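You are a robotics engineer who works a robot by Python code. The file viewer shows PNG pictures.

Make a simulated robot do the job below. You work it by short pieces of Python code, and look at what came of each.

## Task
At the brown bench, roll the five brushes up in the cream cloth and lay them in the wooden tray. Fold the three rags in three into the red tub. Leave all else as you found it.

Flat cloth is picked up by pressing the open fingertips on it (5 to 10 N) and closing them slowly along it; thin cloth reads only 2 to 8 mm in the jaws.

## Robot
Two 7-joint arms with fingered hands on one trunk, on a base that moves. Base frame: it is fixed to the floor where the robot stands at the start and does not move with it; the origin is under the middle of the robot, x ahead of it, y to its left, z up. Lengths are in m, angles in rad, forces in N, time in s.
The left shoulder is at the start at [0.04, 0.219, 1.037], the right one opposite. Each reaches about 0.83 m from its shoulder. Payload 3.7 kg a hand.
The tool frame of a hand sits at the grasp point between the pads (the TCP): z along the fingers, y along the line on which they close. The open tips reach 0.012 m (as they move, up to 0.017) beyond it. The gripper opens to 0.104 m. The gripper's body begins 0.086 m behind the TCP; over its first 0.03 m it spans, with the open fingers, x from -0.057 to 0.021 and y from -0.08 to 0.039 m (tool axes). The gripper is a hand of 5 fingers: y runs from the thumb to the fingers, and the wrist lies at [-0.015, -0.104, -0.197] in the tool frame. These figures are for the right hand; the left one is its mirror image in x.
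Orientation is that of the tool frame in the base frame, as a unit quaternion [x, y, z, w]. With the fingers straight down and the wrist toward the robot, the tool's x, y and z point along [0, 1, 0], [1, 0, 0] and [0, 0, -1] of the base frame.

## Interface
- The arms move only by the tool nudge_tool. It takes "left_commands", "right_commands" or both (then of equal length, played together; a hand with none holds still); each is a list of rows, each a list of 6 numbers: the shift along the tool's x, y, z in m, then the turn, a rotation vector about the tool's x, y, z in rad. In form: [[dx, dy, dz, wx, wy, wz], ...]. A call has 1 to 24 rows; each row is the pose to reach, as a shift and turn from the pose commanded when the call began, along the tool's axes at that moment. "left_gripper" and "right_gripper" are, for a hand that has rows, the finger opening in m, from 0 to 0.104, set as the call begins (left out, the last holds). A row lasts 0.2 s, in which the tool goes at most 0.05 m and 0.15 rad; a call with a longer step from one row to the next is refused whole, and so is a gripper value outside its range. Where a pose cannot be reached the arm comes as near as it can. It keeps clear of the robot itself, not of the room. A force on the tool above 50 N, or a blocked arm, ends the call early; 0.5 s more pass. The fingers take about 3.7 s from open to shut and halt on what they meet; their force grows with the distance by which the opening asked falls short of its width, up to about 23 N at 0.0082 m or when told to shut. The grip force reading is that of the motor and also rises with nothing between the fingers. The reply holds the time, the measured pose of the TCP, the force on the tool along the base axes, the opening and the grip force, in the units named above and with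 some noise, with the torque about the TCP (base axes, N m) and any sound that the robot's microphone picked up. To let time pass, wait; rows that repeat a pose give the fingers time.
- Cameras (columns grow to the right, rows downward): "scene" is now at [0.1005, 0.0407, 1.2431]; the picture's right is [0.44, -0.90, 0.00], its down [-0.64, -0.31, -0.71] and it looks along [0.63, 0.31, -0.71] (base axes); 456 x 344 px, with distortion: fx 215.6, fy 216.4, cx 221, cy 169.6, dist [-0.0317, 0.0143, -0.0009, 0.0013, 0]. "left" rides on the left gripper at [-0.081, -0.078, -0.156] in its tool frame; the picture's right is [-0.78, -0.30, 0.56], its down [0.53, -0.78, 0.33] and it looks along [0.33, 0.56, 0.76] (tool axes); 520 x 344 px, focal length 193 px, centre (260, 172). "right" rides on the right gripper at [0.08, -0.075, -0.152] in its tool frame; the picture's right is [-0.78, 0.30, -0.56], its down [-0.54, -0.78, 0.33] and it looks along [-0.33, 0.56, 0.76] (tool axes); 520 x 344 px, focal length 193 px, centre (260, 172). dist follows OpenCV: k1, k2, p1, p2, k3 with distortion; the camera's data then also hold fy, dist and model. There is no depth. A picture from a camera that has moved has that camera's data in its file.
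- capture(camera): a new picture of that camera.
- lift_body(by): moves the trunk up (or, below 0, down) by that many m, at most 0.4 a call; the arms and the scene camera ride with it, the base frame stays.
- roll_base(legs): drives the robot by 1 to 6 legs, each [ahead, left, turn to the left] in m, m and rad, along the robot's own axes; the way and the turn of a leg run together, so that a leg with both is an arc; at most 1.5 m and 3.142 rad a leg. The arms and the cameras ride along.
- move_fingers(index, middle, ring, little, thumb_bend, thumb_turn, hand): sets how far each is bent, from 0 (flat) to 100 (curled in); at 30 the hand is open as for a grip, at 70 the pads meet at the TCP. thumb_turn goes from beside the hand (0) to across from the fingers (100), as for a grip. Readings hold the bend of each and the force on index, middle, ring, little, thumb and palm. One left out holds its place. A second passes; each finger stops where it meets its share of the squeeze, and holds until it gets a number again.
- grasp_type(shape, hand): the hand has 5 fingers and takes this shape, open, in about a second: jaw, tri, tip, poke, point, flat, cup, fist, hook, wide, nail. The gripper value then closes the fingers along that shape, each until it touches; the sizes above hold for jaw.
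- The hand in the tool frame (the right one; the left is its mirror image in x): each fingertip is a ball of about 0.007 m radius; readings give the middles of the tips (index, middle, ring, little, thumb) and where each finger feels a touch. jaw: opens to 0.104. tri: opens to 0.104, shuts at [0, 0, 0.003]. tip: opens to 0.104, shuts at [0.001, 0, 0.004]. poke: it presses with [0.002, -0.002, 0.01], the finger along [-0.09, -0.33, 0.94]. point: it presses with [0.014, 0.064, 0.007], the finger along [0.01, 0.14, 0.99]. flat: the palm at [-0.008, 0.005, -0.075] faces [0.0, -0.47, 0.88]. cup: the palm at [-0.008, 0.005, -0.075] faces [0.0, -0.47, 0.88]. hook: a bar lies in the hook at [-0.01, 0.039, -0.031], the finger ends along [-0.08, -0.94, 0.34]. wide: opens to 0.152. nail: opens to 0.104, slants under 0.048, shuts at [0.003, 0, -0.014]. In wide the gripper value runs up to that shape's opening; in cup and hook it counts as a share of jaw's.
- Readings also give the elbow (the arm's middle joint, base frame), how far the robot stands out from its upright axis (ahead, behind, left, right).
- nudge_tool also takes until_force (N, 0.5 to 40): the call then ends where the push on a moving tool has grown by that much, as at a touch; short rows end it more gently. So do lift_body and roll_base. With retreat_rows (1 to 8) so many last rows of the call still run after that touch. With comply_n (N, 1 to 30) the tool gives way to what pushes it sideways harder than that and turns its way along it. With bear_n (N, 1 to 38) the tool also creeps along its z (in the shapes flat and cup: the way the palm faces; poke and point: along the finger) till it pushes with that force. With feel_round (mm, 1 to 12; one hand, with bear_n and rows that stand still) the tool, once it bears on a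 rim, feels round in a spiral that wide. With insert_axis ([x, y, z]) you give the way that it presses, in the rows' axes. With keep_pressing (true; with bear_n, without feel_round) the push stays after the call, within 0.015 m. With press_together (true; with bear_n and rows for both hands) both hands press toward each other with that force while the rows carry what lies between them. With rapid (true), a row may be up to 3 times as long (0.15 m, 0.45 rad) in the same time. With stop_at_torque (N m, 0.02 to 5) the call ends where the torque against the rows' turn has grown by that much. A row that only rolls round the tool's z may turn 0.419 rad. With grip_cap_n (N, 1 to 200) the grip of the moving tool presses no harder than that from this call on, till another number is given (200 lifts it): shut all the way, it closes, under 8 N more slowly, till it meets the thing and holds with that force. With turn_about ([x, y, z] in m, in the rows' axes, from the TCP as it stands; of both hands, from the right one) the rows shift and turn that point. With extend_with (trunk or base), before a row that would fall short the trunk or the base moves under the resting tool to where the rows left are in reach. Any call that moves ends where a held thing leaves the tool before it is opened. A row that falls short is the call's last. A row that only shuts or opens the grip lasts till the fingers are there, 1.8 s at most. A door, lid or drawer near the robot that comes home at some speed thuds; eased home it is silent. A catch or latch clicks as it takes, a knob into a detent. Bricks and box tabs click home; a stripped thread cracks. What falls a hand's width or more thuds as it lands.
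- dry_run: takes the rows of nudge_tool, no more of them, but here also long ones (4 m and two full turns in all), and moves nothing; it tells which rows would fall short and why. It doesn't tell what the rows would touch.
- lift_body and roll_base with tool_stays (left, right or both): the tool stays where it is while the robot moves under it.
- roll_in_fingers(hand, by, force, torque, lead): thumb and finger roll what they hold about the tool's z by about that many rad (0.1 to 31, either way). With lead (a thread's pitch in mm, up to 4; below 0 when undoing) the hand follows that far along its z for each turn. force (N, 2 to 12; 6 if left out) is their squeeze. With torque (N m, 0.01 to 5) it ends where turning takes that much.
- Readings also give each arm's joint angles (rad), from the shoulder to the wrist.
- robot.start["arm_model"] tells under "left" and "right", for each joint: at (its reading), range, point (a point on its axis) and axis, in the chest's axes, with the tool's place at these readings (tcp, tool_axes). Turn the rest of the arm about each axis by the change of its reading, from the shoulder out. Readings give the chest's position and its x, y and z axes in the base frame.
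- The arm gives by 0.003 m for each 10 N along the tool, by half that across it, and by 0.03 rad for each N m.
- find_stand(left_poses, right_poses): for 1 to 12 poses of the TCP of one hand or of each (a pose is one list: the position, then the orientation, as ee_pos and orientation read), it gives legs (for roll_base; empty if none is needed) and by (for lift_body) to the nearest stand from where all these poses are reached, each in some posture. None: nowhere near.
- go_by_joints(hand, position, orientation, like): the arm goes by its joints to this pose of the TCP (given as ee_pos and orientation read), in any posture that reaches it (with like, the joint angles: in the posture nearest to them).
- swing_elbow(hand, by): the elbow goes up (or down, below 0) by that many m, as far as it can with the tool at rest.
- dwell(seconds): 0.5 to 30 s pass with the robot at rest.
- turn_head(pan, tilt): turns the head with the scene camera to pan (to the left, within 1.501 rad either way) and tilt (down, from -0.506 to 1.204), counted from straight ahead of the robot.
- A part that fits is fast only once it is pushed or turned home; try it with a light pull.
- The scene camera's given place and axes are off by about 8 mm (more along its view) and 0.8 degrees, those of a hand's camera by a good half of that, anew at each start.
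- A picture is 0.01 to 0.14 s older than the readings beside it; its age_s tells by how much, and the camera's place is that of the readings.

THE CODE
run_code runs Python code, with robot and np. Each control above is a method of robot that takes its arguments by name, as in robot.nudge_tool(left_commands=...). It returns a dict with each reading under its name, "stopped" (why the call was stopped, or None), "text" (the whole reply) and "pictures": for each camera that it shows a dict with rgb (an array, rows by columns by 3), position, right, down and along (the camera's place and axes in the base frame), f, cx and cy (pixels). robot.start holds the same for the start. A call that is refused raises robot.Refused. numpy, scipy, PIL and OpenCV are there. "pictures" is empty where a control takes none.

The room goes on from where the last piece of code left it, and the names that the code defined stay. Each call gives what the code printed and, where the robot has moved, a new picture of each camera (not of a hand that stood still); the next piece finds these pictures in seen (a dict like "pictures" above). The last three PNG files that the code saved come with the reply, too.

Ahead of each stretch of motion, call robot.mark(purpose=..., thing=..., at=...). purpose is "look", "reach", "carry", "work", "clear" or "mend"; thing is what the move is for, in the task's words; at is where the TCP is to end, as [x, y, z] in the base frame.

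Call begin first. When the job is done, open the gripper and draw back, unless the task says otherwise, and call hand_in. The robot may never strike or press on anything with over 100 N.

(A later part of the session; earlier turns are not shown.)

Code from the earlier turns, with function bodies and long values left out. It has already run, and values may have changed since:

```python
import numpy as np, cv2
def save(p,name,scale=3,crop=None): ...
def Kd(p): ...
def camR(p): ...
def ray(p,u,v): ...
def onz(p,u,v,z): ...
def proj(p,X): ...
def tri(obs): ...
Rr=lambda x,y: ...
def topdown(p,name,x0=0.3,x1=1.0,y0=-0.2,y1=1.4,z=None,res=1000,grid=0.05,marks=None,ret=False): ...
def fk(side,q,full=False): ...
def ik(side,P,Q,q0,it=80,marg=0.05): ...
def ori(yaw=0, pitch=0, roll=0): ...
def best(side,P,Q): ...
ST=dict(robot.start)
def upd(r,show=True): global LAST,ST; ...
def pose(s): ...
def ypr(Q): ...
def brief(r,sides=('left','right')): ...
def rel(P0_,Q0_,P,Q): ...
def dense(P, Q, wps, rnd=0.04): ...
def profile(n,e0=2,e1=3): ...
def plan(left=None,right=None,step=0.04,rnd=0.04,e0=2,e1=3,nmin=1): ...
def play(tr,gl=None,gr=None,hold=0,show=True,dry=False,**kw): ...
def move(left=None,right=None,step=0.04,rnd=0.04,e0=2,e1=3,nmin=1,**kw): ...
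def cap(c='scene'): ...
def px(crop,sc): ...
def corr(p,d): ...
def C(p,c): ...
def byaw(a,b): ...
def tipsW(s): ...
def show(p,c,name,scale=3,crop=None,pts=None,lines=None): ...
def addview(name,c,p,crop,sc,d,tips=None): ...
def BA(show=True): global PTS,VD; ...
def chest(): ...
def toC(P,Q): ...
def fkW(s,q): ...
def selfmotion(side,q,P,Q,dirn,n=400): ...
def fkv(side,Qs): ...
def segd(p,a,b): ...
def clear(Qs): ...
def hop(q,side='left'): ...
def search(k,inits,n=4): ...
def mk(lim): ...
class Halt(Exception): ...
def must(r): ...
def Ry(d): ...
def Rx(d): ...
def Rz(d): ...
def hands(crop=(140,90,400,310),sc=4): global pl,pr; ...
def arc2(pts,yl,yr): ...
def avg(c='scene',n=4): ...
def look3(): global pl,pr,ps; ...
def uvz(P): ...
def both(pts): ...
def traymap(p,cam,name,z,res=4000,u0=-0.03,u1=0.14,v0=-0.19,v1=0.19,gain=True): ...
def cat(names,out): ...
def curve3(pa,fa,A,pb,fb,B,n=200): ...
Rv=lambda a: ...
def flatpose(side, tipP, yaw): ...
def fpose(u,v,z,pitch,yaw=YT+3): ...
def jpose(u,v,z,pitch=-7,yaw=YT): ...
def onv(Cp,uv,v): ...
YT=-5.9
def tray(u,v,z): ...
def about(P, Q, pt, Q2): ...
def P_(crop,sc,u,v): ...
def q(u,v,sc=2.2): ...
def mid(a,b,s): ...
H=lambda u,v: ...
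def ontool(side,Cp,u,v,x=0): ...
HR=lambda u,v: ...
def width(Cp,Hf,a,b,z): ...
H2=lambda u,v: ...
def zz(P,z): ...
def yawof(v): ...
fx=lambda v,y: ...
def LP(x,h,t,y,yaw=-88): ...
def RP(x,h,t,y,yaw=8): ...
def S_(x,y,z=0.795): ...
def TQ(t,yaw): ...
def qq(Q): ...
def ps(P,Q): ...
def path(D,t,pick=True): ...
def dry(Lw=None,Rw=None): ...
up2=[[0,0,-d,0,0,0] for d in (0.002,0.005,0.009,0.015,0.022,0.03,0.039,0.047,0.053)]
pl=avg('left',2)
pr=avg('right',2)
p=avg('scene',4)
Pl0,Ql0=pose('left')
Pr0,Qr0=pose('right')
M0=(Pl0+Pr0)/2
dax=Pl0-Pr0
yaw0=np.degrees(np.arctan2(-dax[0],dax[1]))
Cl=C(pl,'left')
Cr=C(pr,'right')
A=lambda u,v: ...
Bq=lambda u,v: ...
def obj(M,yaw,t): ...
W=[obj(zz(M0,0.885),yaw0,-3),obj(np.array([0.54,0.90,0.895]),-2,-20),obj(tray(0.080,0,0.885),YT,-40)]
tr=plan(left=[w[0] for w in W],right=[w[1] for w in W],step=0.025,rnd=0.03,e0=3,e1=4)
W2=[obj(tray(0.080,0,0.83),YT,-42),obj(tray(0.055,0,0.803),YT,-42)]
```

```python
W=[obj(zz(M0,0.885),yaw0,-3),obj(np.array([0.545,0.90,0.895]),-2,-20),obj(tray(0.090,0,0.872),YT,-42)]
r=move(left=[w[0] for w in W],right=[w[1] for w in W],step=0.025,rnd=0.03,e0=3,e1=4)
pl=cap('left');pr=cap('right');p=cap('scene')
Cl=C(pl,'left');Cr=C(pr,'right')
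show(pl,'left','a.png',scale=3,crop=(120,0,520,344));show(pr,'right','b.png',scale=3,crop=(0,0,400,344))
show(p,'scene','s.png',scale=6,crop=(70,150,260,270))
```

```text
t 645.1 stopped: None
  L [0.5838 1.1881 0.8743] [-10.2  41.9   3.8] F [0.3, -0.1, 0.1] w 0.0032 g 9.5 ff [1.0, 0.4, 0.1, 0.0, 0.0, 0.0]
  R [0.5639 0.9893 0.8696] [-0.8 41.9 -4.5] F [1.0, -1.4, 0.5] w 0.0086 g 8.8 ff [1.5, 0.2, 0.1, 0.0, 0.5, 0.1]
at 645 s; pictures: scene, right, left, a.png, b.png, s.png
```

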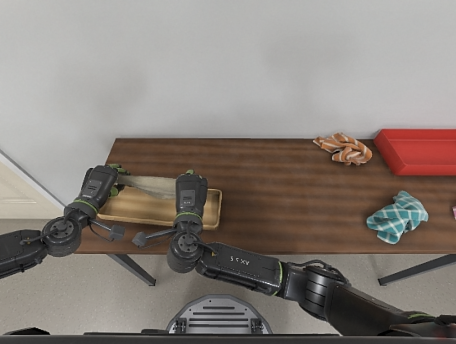

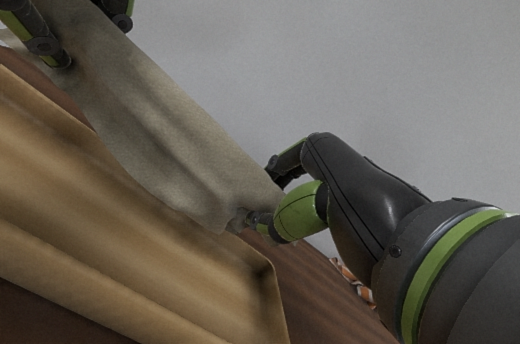

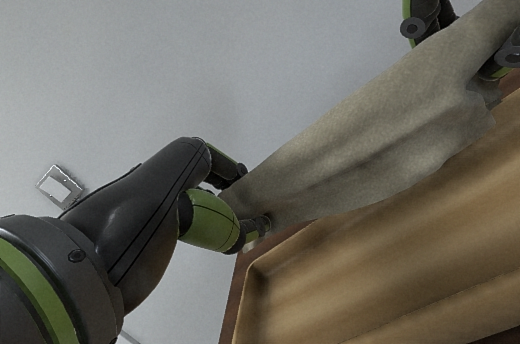

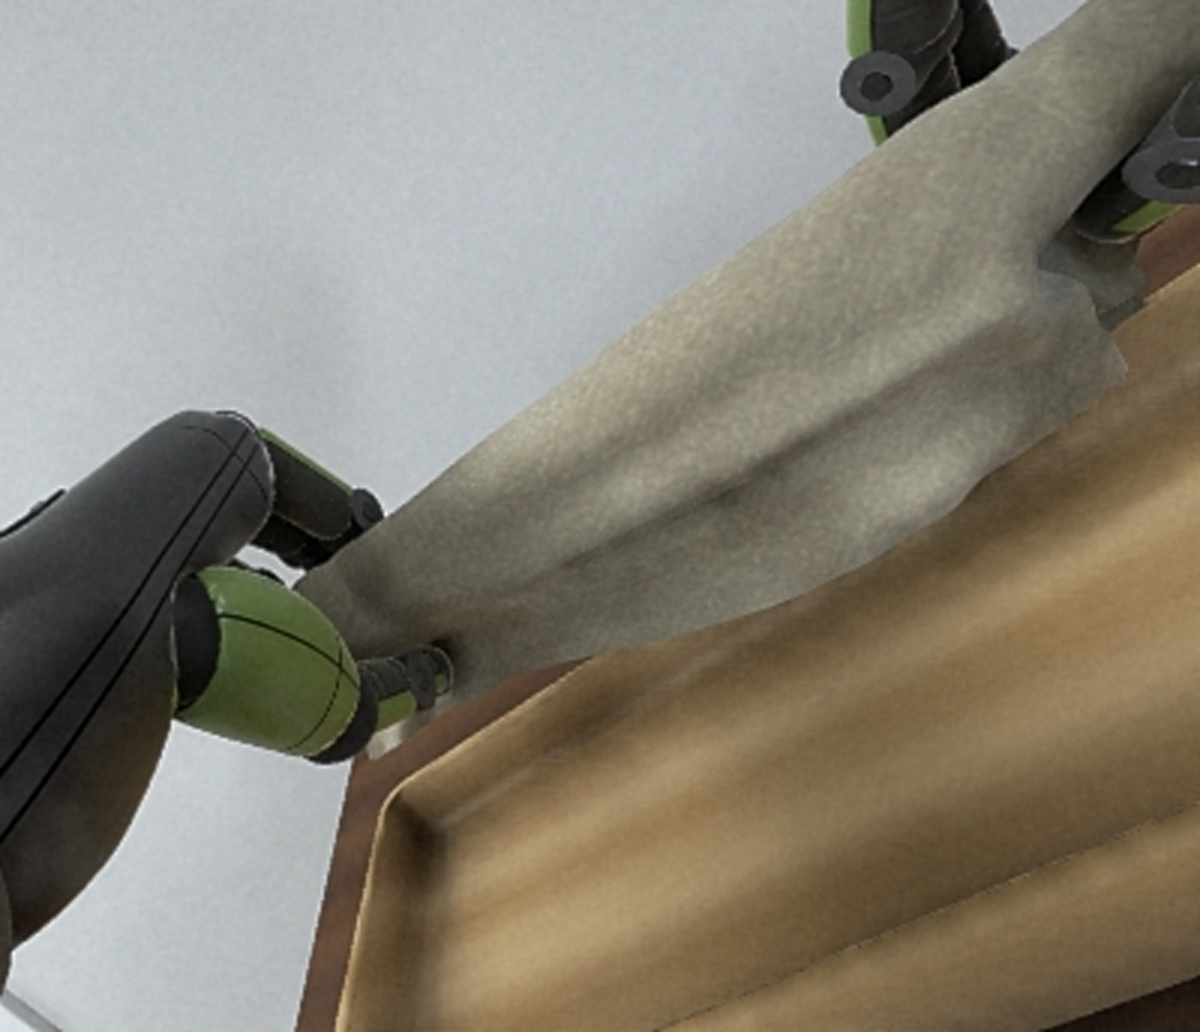

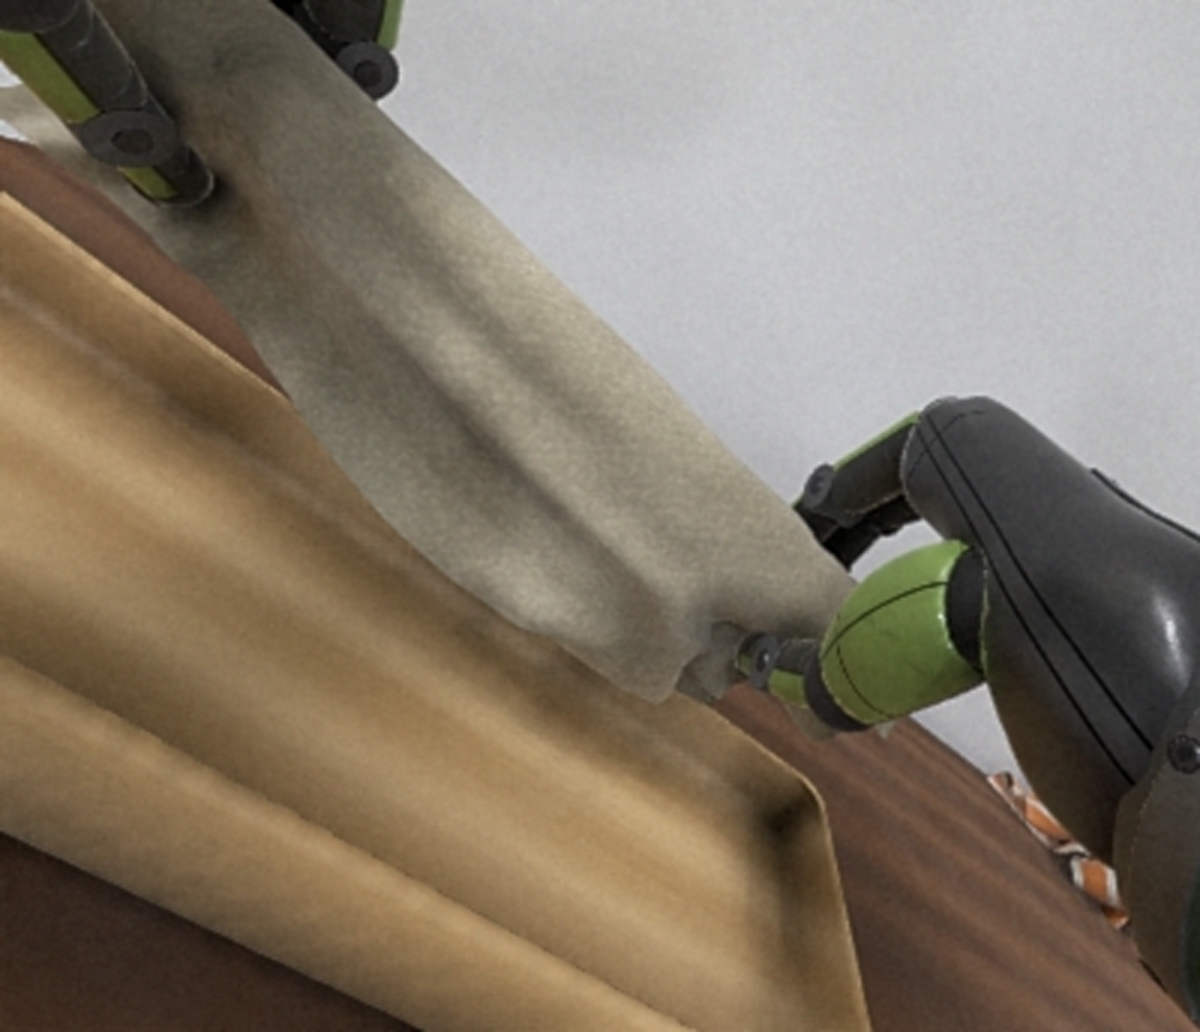

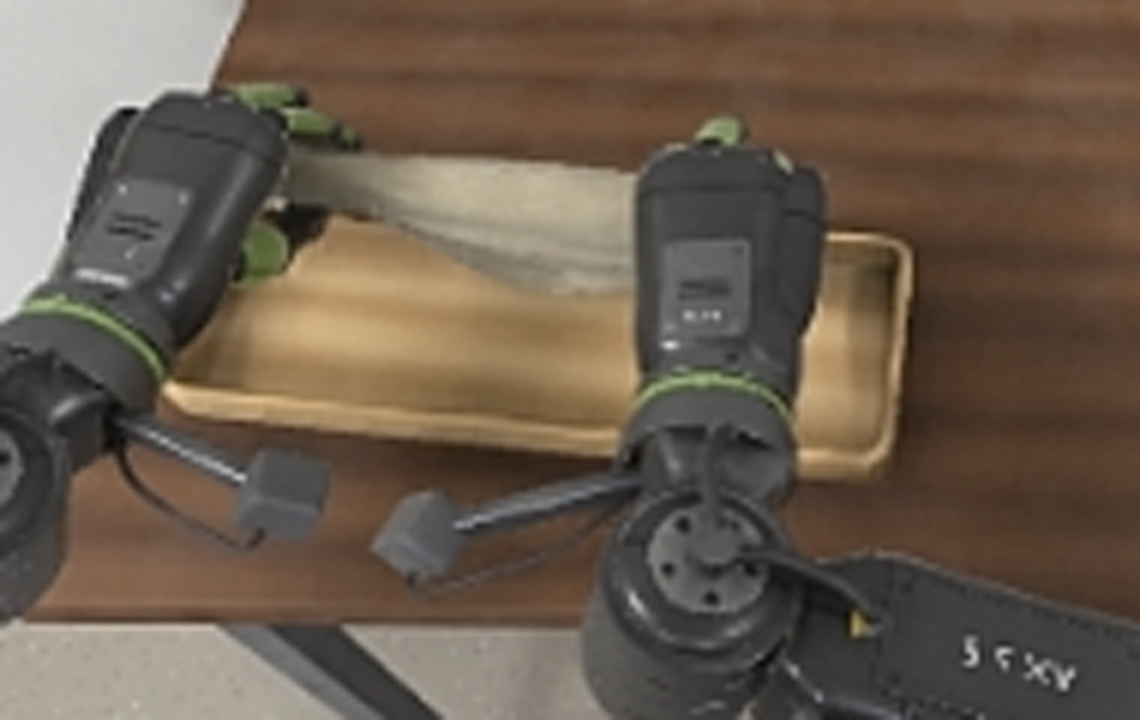

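```python
A=lambda u,v:(120+u/3-.5,v/3-.5);Bq=lambda u,v:(u/3-.5,v/3-.5)
for a,b in [((1126,372),(662,702)),((965,495),(545,637)),((1143,303),(718,698))]:
    X,e=tri([(Cl,*A(*a)),(Cr,*Bq(*b))]);print(uvz(X),e)
print('L far rim',[np.round(uvz(onz(Cl,*A(*a),0.809)),4) for a in [(392,790),(590,657),(1200,265)]],'near inner',[np.round(uvz(onz(Cl,*A(*a),0.809)),4) for a in [(655,1030),(1200,805)]])
print('R far rim',[np.round(uvz(onz(Cr,*Bq(*a),0.806)),4) for a in [(815,785),(700,700),(280,392),(0,190)]],'near inner',[np.round(uvz(onz(Cr,*Bq(*a),0.806)),4) for a in [(0,655),(690,1030)]])
print(uvz(pose('left')[0]),uvz(pose('right')[0]),ST['left_elbow'],ST['right_elbow'])
```

```text
[ 0.0871 -0.0898  0.8166] [0.0009, 0.0009]
[ 0.0796 -0.0443  0.817 ] [0.0011, 0.0011]
[ 0.1021 -0.1102  0.8211] [0.0015, 0.0015]
L far rim [array([0.1239, 0.1729, 0.809 ]), array([0.1249, 0.068 , 0.809 ]), array([ 0.1192, -0.1376,  0.809 ])] near inner [array([0.0029, 0.0793, 0.809 ]), array([ 0.0017, -0.0136,  0.809 ])]
R far rim [array([ 0.1192, -0.1798,  0.806 ]), array([ 0.1231, -0.1142,  0.806 ]), array([0.1328, 0.0742, 0.806 ]), array([0.136 , 0.1663, 0.806 ])] near inner [array([0.0086, 0.0279, 0.806 ]), array([ 0.0038, -0.1184,  0.806 ])]
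[0.09   0.0999 0.8743] [ 0.0907 -0.0999  0.8696] [0.214, 1.4362, 1.088] [0.285, 0.7031, 0.887]
at 645 s; pictures: none, as the robot has not moved
```

```python
W=[obj(tray(0.095,0.002,0.846),YT,-42),obj(tray(0.080,0.002,0.833),YT,-42),obj(tray(0.065,0.002,0.820),YT,-37),obj(tray(0.054,0.002,0.811),YT,-26)]
r=move(left=[w[0] for w in W],right=[w[1] for w in W],step=0.008,rnd=0.006,e0=1,e1=2)
pl=cap('left');pr=cap('right');p=cap('scene')
Cl=C(pl,'left');Cr=C(pr,'right')
show(pl,'left','a.png',scale=3,crop=(120,0,520,344));show(pr,'right','b.png',scale=3,crop=(0,0,400,344))
show(p,'scene','s.png',scale=6,crop=(70,150,260,270))
```

```text
t 649.0 stopped: None
  L [0.5483 1.1938 0.8133] [-11.3  26.1   2.4] F [0.7, 0.8, 0.3] w 0.0008 g 8.7 ff [1.4, 0.0, 0.1, 0.0, 0.0, 0.1]
  R [0.5278 0.995  0.8089] [-0.1 26.2 -2.9] F [0.7, -1.3, 0.3] w 0.0086 g 9.1 ff [1.6, 0.2, 0.0, 0.0, 0.6, 0.1]
at 650 s; pictures: scene, right, left, a.png, b.png, s.png
```

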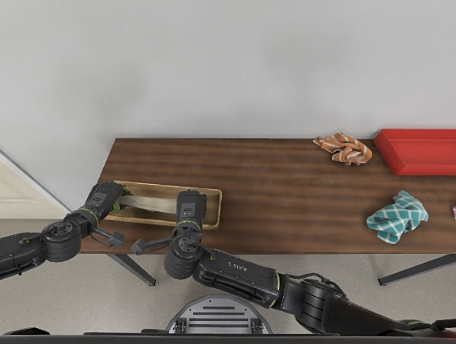

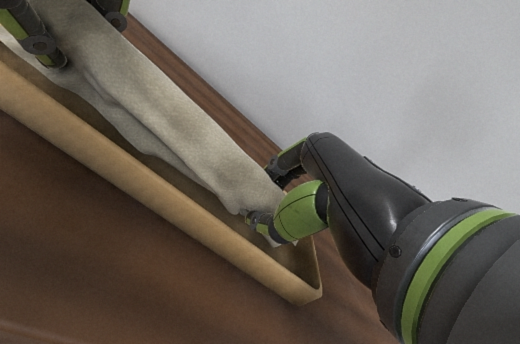

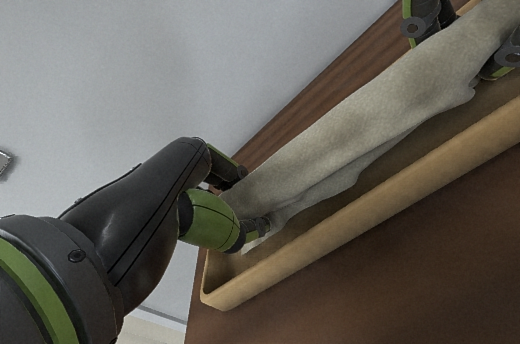

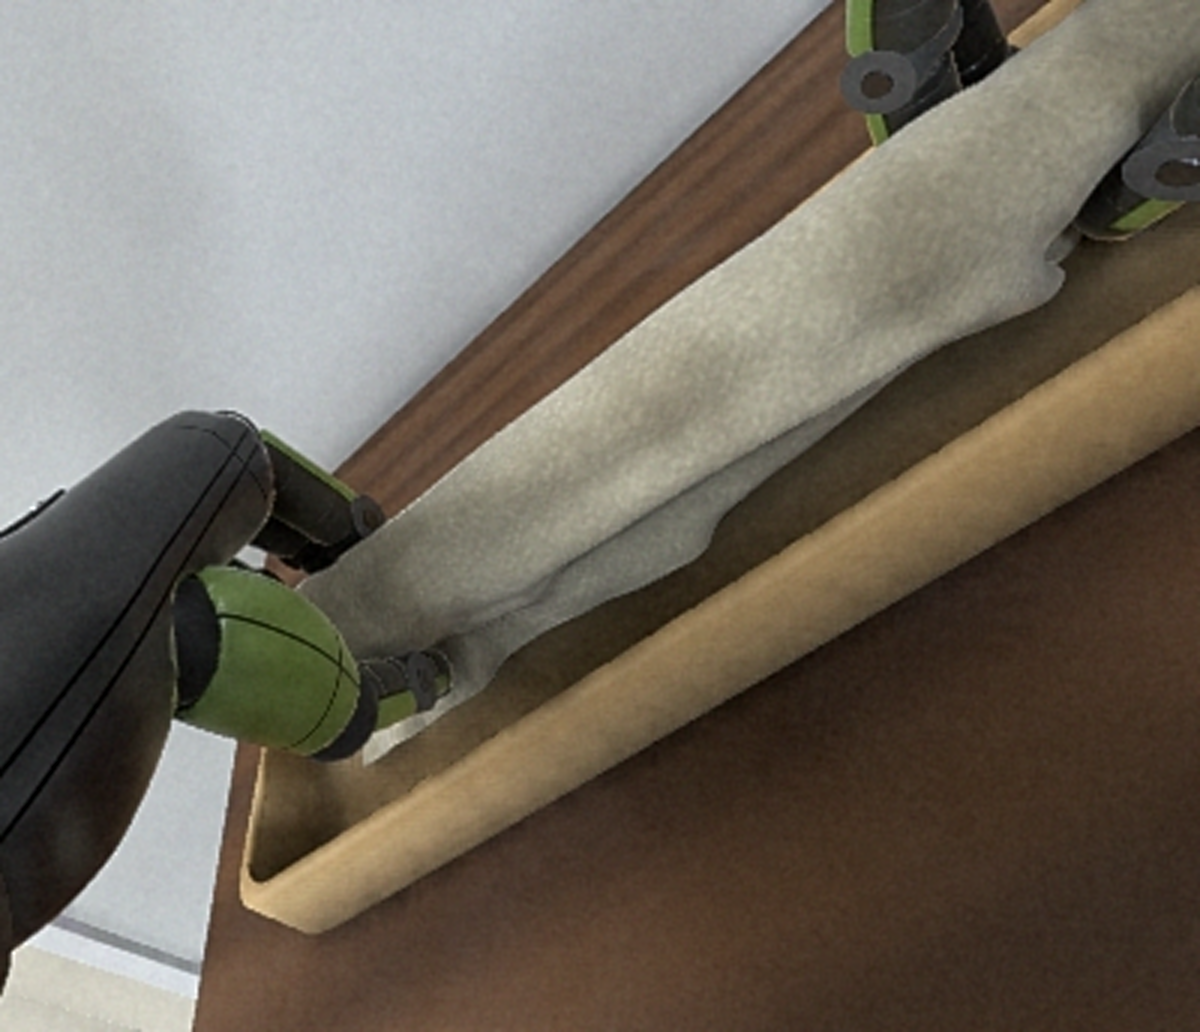

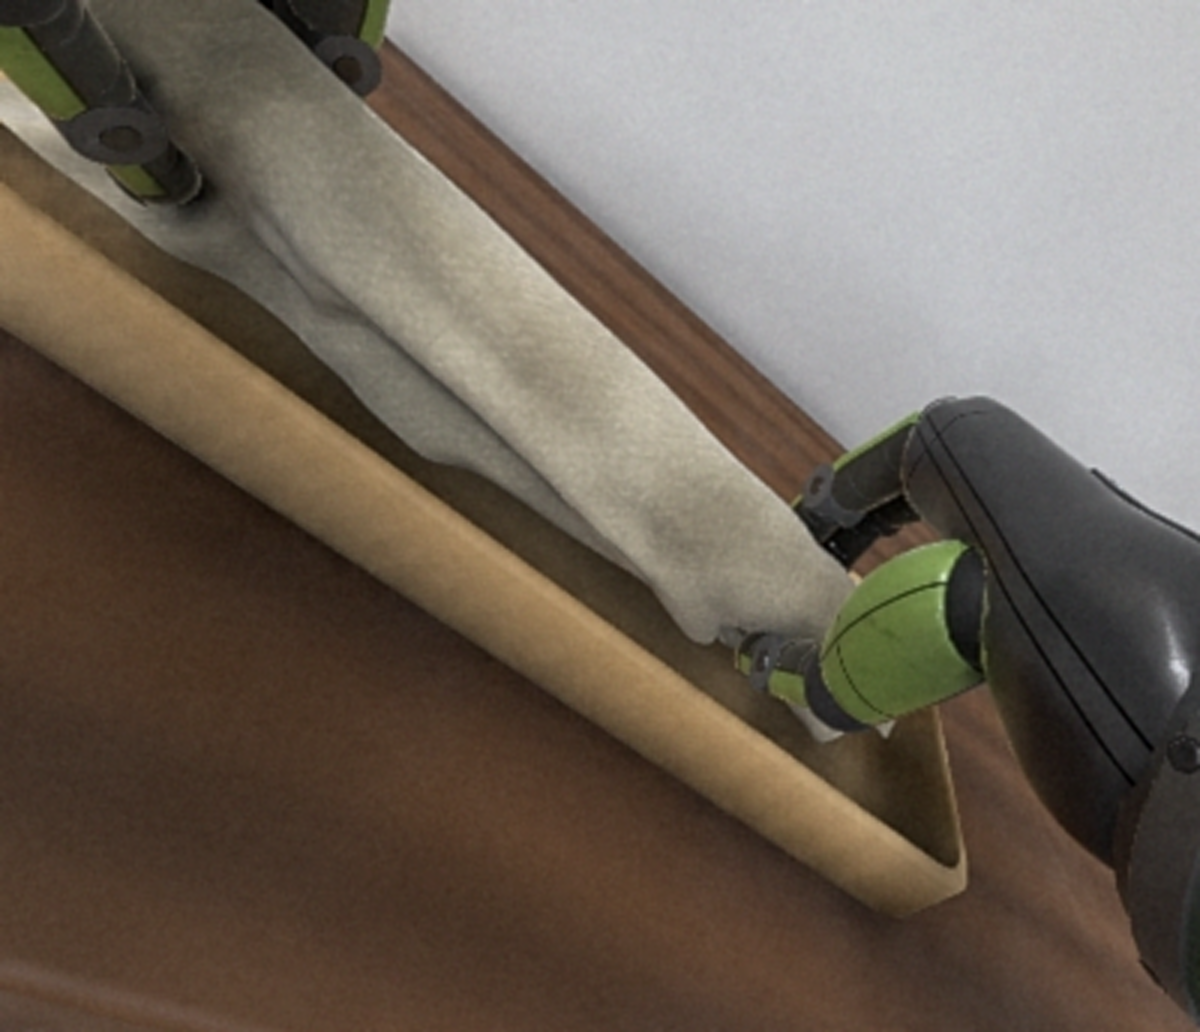

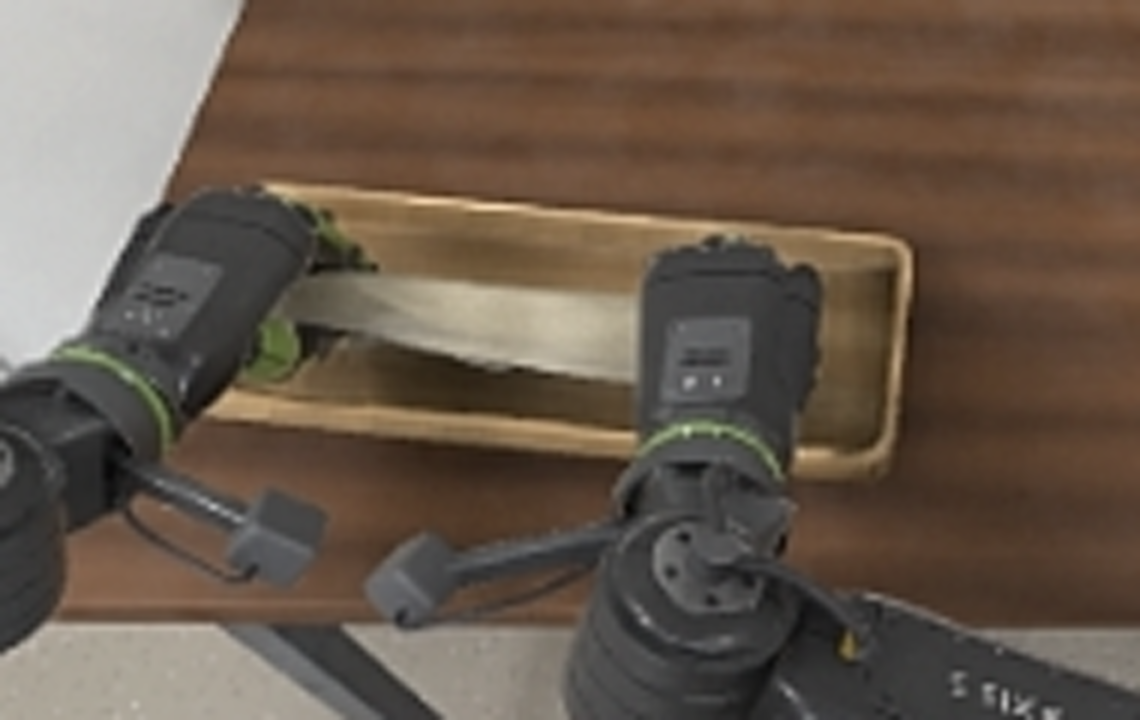

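```python
for nm,a,b in [('hem mid',(712,540),(440,462)),('hem left',(490,682),(178,257)),('root',(548,585),(322,308)),('knob',(1060,280),(708,640))]:
    X,e=tri([(Cl,*A(*a)),(Cr,*Bq(*b))]);print(nm,np.round(uvz(X),4),e)
print('hem on floor L',[np.round(uvz(onz(Cl,*A(*a),0.789)),4) for a in [(365,763),(490,682),(600,605),(700,560),(780,470),(880,385)]])
print([np.round(uvz(x),4) for x in tipsW('left')[[0,1,4]]],[np.round(uvz(x),4) for x in tipsW('right')[[0,1,4]]])
```

```text
hem mid [0.04   0.0119 0.785 ] [0.0008, 0.0008]
hem left [0.0489 0.0939 0.7811] [0.0016, 0.0016]
root [0.045  0.0559 0.8009] [0.0002, 0.0002]
knob [ 0.0402 -0.0832  0.7901] [0.0005, 0.0005]
hem on floor L [array([0.0404, 0.1442, 0.789 ]), array([0.0383, 0.0895, 0.789 ]), array([0.0387, 0.0476, 0.789 ]), array([0.0312, 0.0183, 0.789 ]), array([ 0.0419, -0.0126,  0.789 ]), array([ 0.0466, -0.0445,  0.789 ])]
[array([0.0632, 0.0904, 0.8104]), array([0.0545, 0.1118, 0.8125]), array([0.0406, 0.1038, 0.8039])] [array([ 0.0632, -0.0871,  0.8097]), array([ 0.0629, -0.1059,  0.8096]), array([ 0.0398, -0.0997,  0.799 ])]
at 650 s; pictures: none, as the robot has not moved
```

```python
W=[obj(tray(0.047,0.002,0.8075),YT,-24),obj(tray(0.050,0.002,0.8035),YT,-6)]
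r=move(left=[w[0] for w in W],right=[w[1] for w in W],step=0.008,rnd=0.002,e0=1,e1=1)
for gq in (0.02,0.034):
    r=upd(robot.nudge_tool(left_commands=[[0]*6]*2,right_commands=[[0]*6]*2,left_gripper=gq,right_gripper=gq),False)
brief(r) if False else None
print(ST['left_width'],ST['right_width'],ST['left_wrist_force'],ST['right_wrist_force'])
pl=cap('left');pr=cap('right');p=cap('scene')
show(pl,'left','a.png',scale=3,crop=(120,0,520,344));show(pr,'right','b.png',scale=3,crop=(0,0,400,344))
```

```text
t 653.5 stopped: None
  L [0.5447 1.1944 0.8057] [-11.3   6.1   0.5] F [0.5, 0.8, 2.3] w 0.0008 g 9.1 ff [1.8, 0.0, 0.0, 0.1, 0.0, 0.0]
  R [0.5242 0.9957 0.8018] [ 0.9  6.  -0.4] F [0.2, -0.4, 0.5] w 0.0086 g 9.5 ff [1.5, 0.1, 0.0, 0.0, 0.4, 0.0]
0.0336 0.0324 [0.1, 0.3, 0.2] [0.7, 0.0, 0.7]
at 656 s; pictures: scene, right, left, a.png, b.png
```

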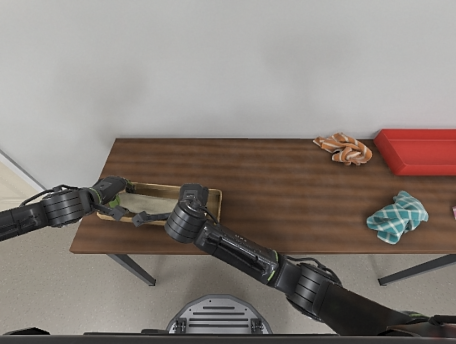

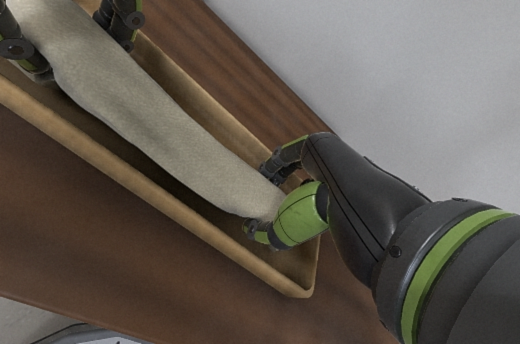

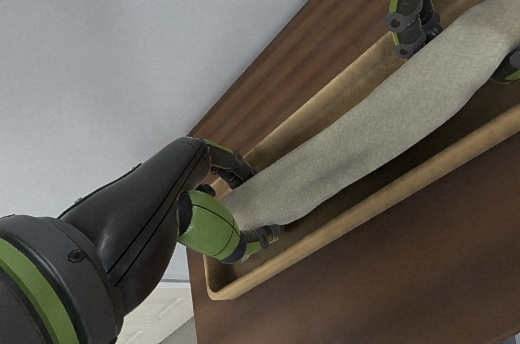

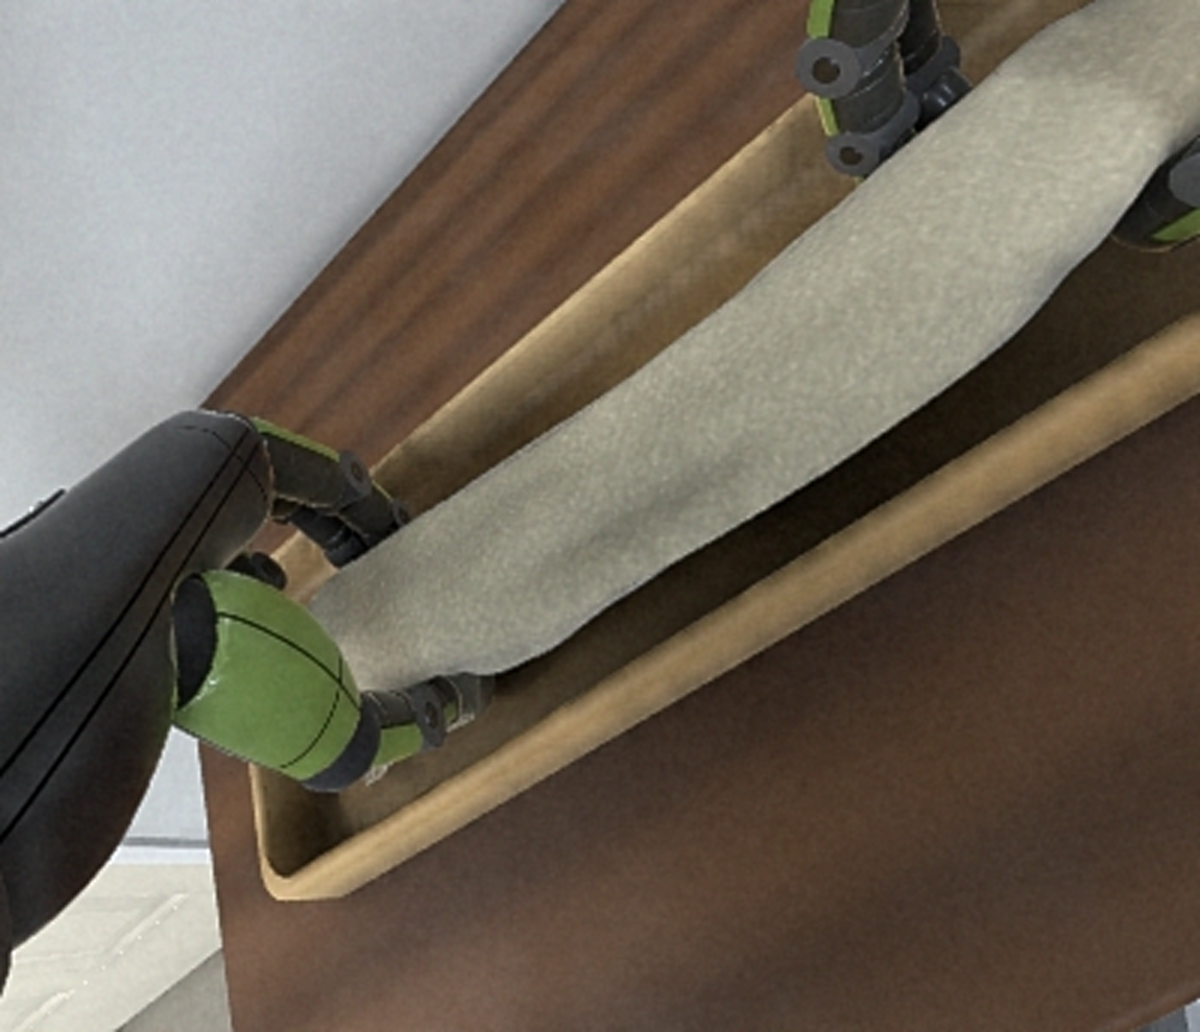

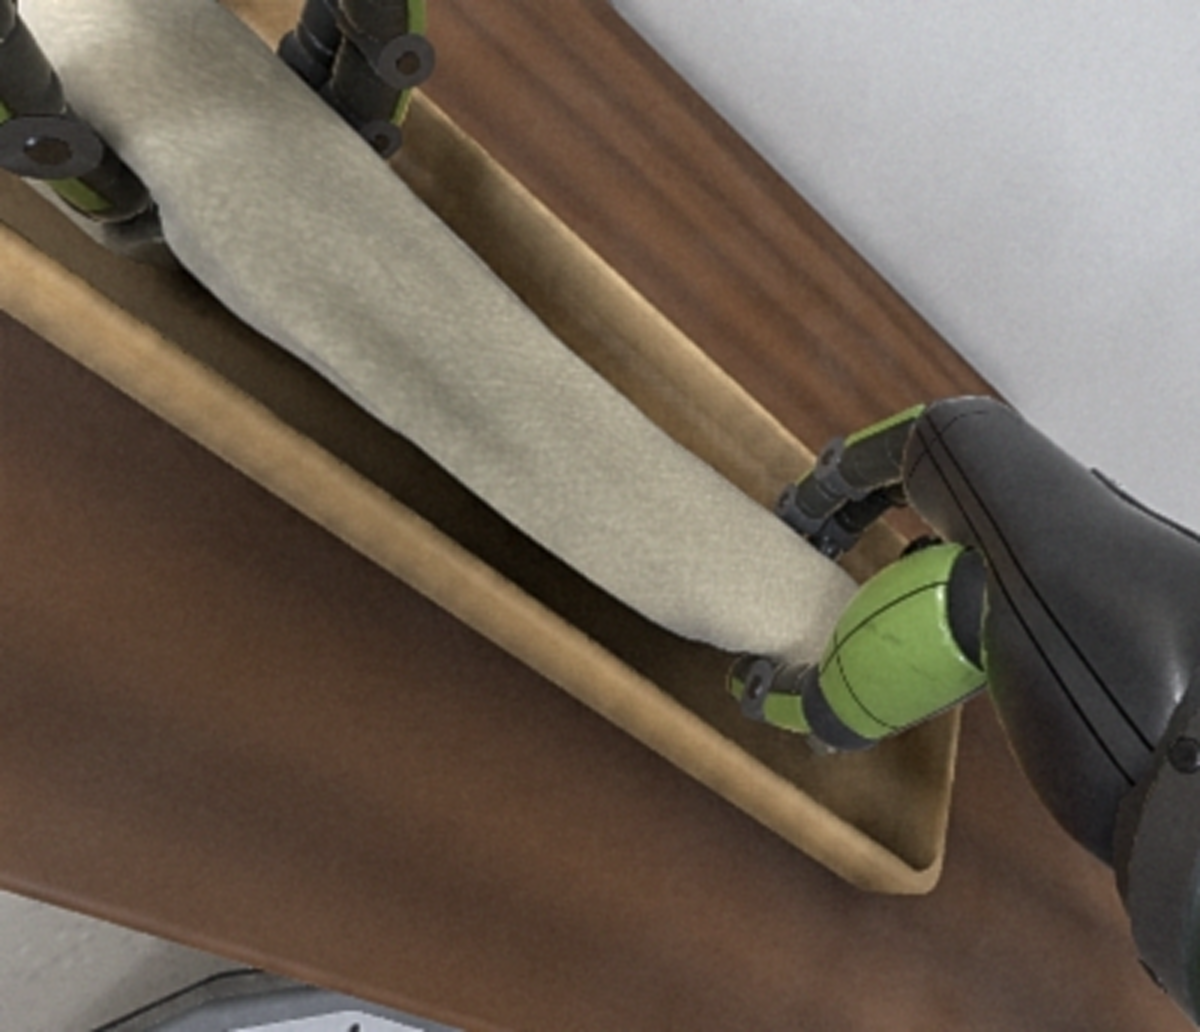

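```python
robot.mark(purpose='clear',thing='roll of brushes',at=zz(tray(0.053,0.1,0),0.88).tolist())
rows=[[0,0.001,-0.001,0,0,0],[0,0.002,-0.002,0,0,0],[0,0.003,-0.002,0,0,0],[0,0.003,-0.002,0,0,0]]
r=upd(robot.nudge_tool(left_commands=rows,right_commands=rows,left_gripper=0.056,right_gripper=0.056))
pl=cap('left');pr=cap('right')
show(pl,'left','a.png',scale=3,crop=(120,0,520,344));show(pr,'right','b.png',scale=3,crop=(0,0,400,344))
```

```text
t 657.1 stopped: None
  L [0.5469 1.194  0.8071] [-11.4   6.1   0.5] F [0.1, 0.3, 0.7] w 0.054 g 0.1 ff [0.0, 0.1, 0.0, 0.1, 0.0, 0.0]
  R [0.5259 0.9951 0.8041] [ 0.9  6.  -0.4] F [0.6, -0.3, 0.7] w 0.0562 g 0.1 ff [0.0, 0.1, 0.0, 0.1, 0.0, 0.0]
at 657 s; pictures: scene, right, left, a.png, b.png
```

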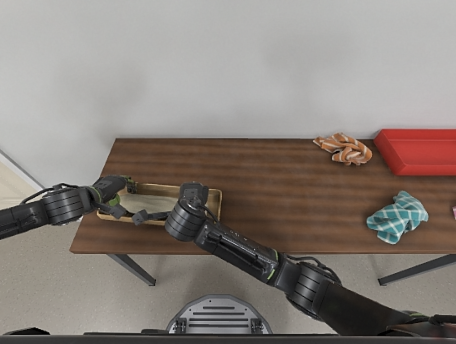

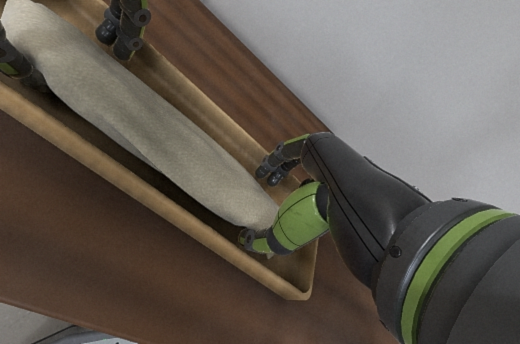

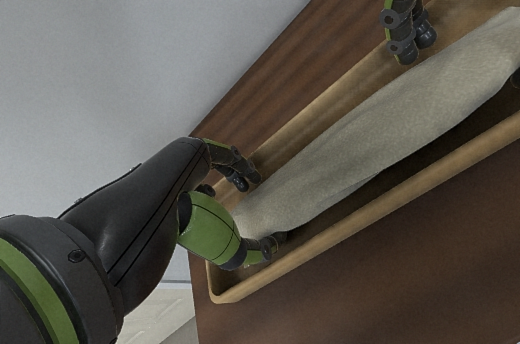

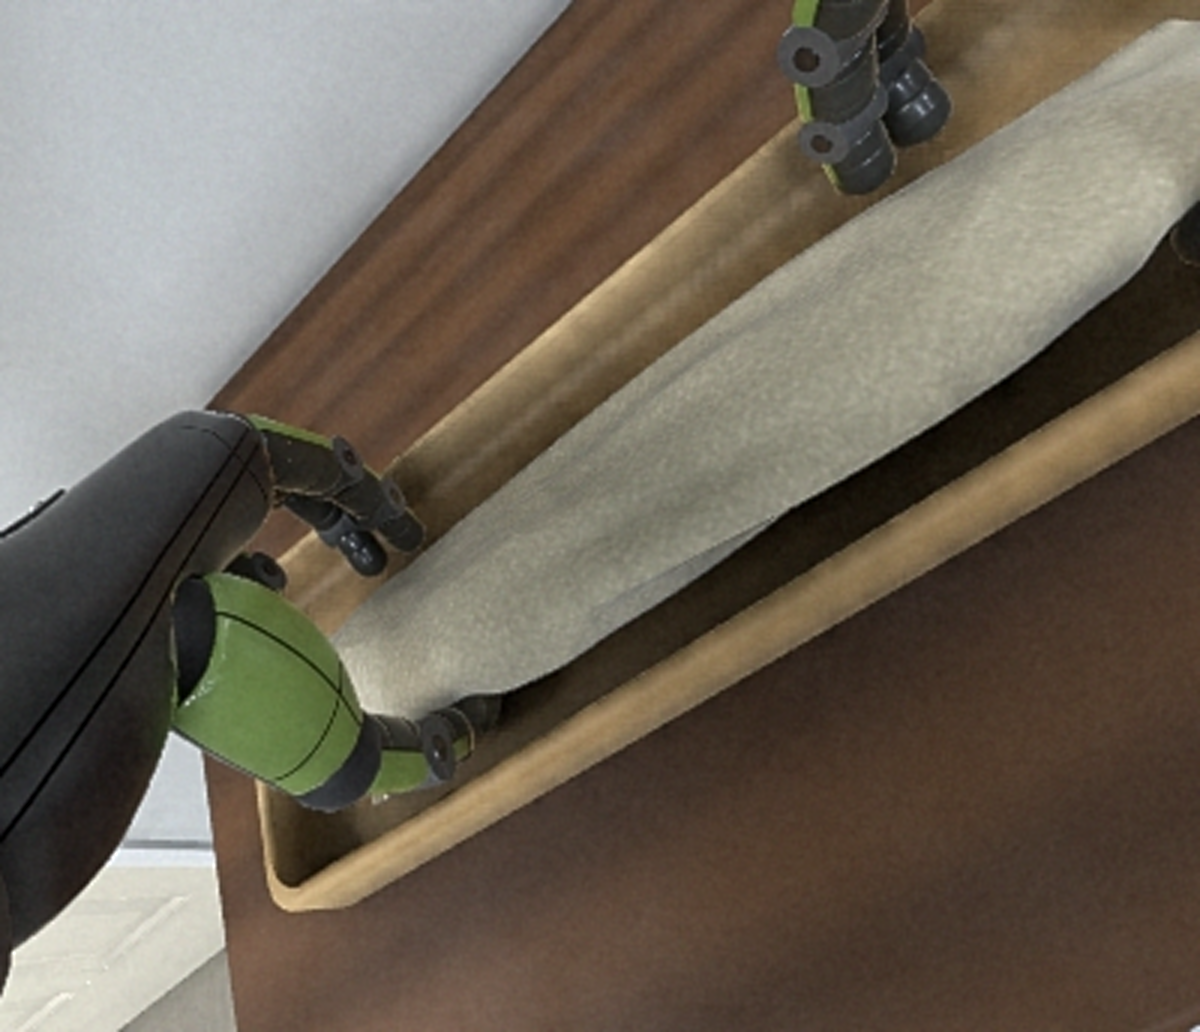

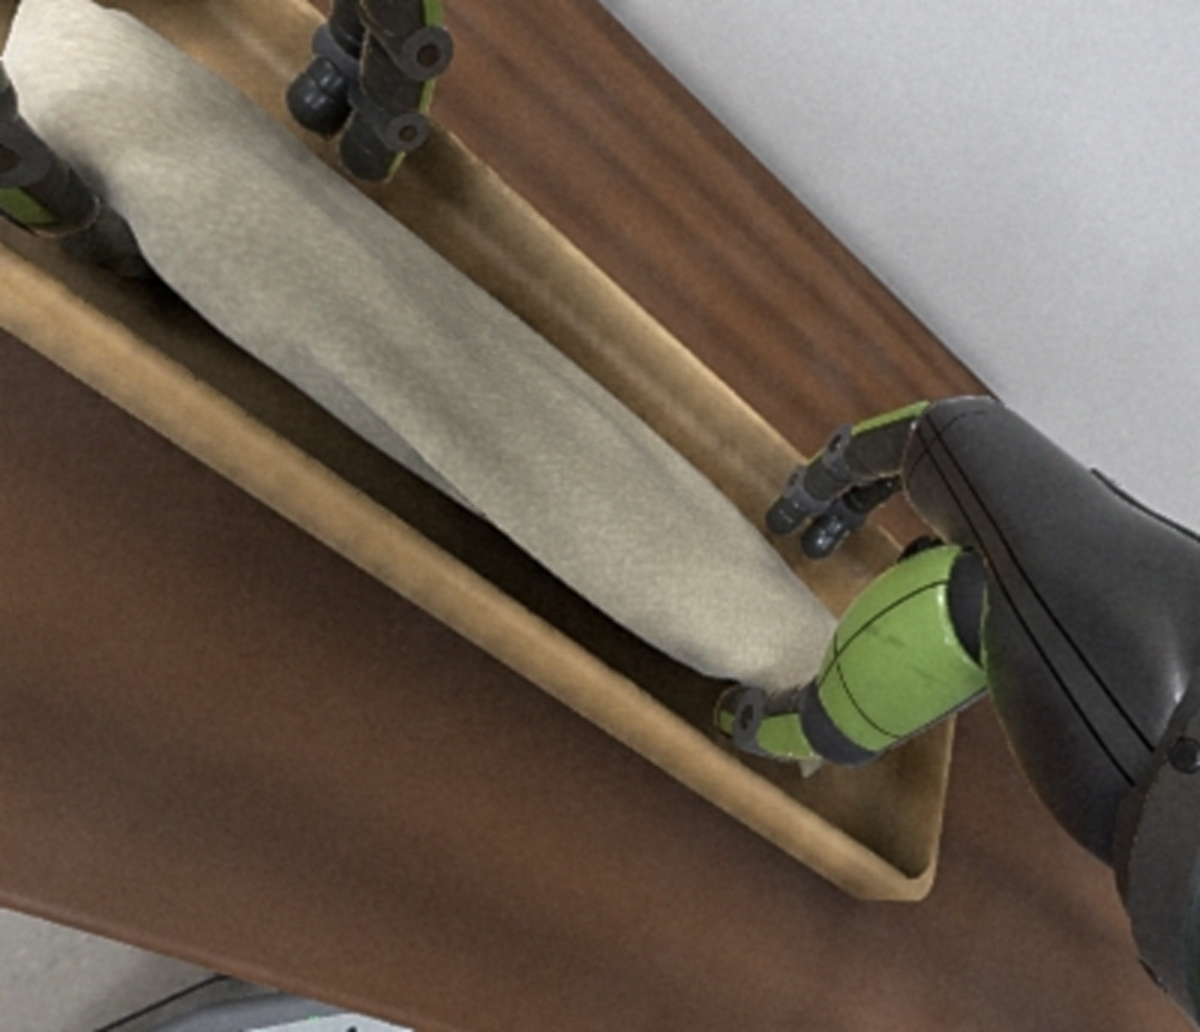

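```python
rows=[[0,-0.0012,-0.004,0,0,0],[0,-0.003,-0.011,0,0,0],[0,-0.005,-0.02,0,0,0],[0,-0.005,-0.032,0,0,0],[0,-0.005,-0.047,0,0,0]]
r=upd(robot.nudge_tool(left_commands=rows,right_commands=rows))
Pl,Ql=pose('left');Pr,Qr=pose('right')
r=move(left=[(np.array([0.53,1.24,0.93]),ori(-20))],right=[(np.array([0.52,0.86,0.93]),ori(20))],step=0.03,e0=1,e1=2)
p=avg('scene',6);show(p,'scene','s.png',scale=7,crop=(80,160,240,250))
pl=avg('left',3);pr=avg('right',3)
show(pl,'left','a.png',scale=4,crop=(220,60,520,320));show(pr,'right','b.png',scale=4,crop=(0,0,300,260))
```

```text
t 658.7 stopped: None
  L [0.5375 1.1954 0.8529] [-11.4   6.1   0.6] F [0.1, 0.5, 0.5] w 0.054 g 0.0 ff [0.0, 0.0, 0.0, 0.0, 0.0, 0.1]
  R [0.5166 0.996  0.85  ] [ 0.9  6.1 -0.5] F [0.7, 0.1, 1.0] w 0.0556 g 0.1 ff [0.0, 0.0, 0.0, 0.1, 0.0, 0.0]
t 660.4 stopped: None
  L [0.5302 1.2396 0.9311] [-20.1   0.2  -0.1] F [0.0, 0.3, 0.5] w 0.054 g 0.0 ff [0.0, 0.1, 0.0, 0.0, 0.1, 0.1]
  R [0.5196 0.8605 0.9306] [19.8 -0.1 -0.2] F [0.6, 0.1, 0.9] w 0.0556 g 0.0 ff [0.1, 0.1, 0.0, 0.0, 0.0, 0.1]
at 660 s; pictures: scene, right, left, s.png, a.png, b.png
```

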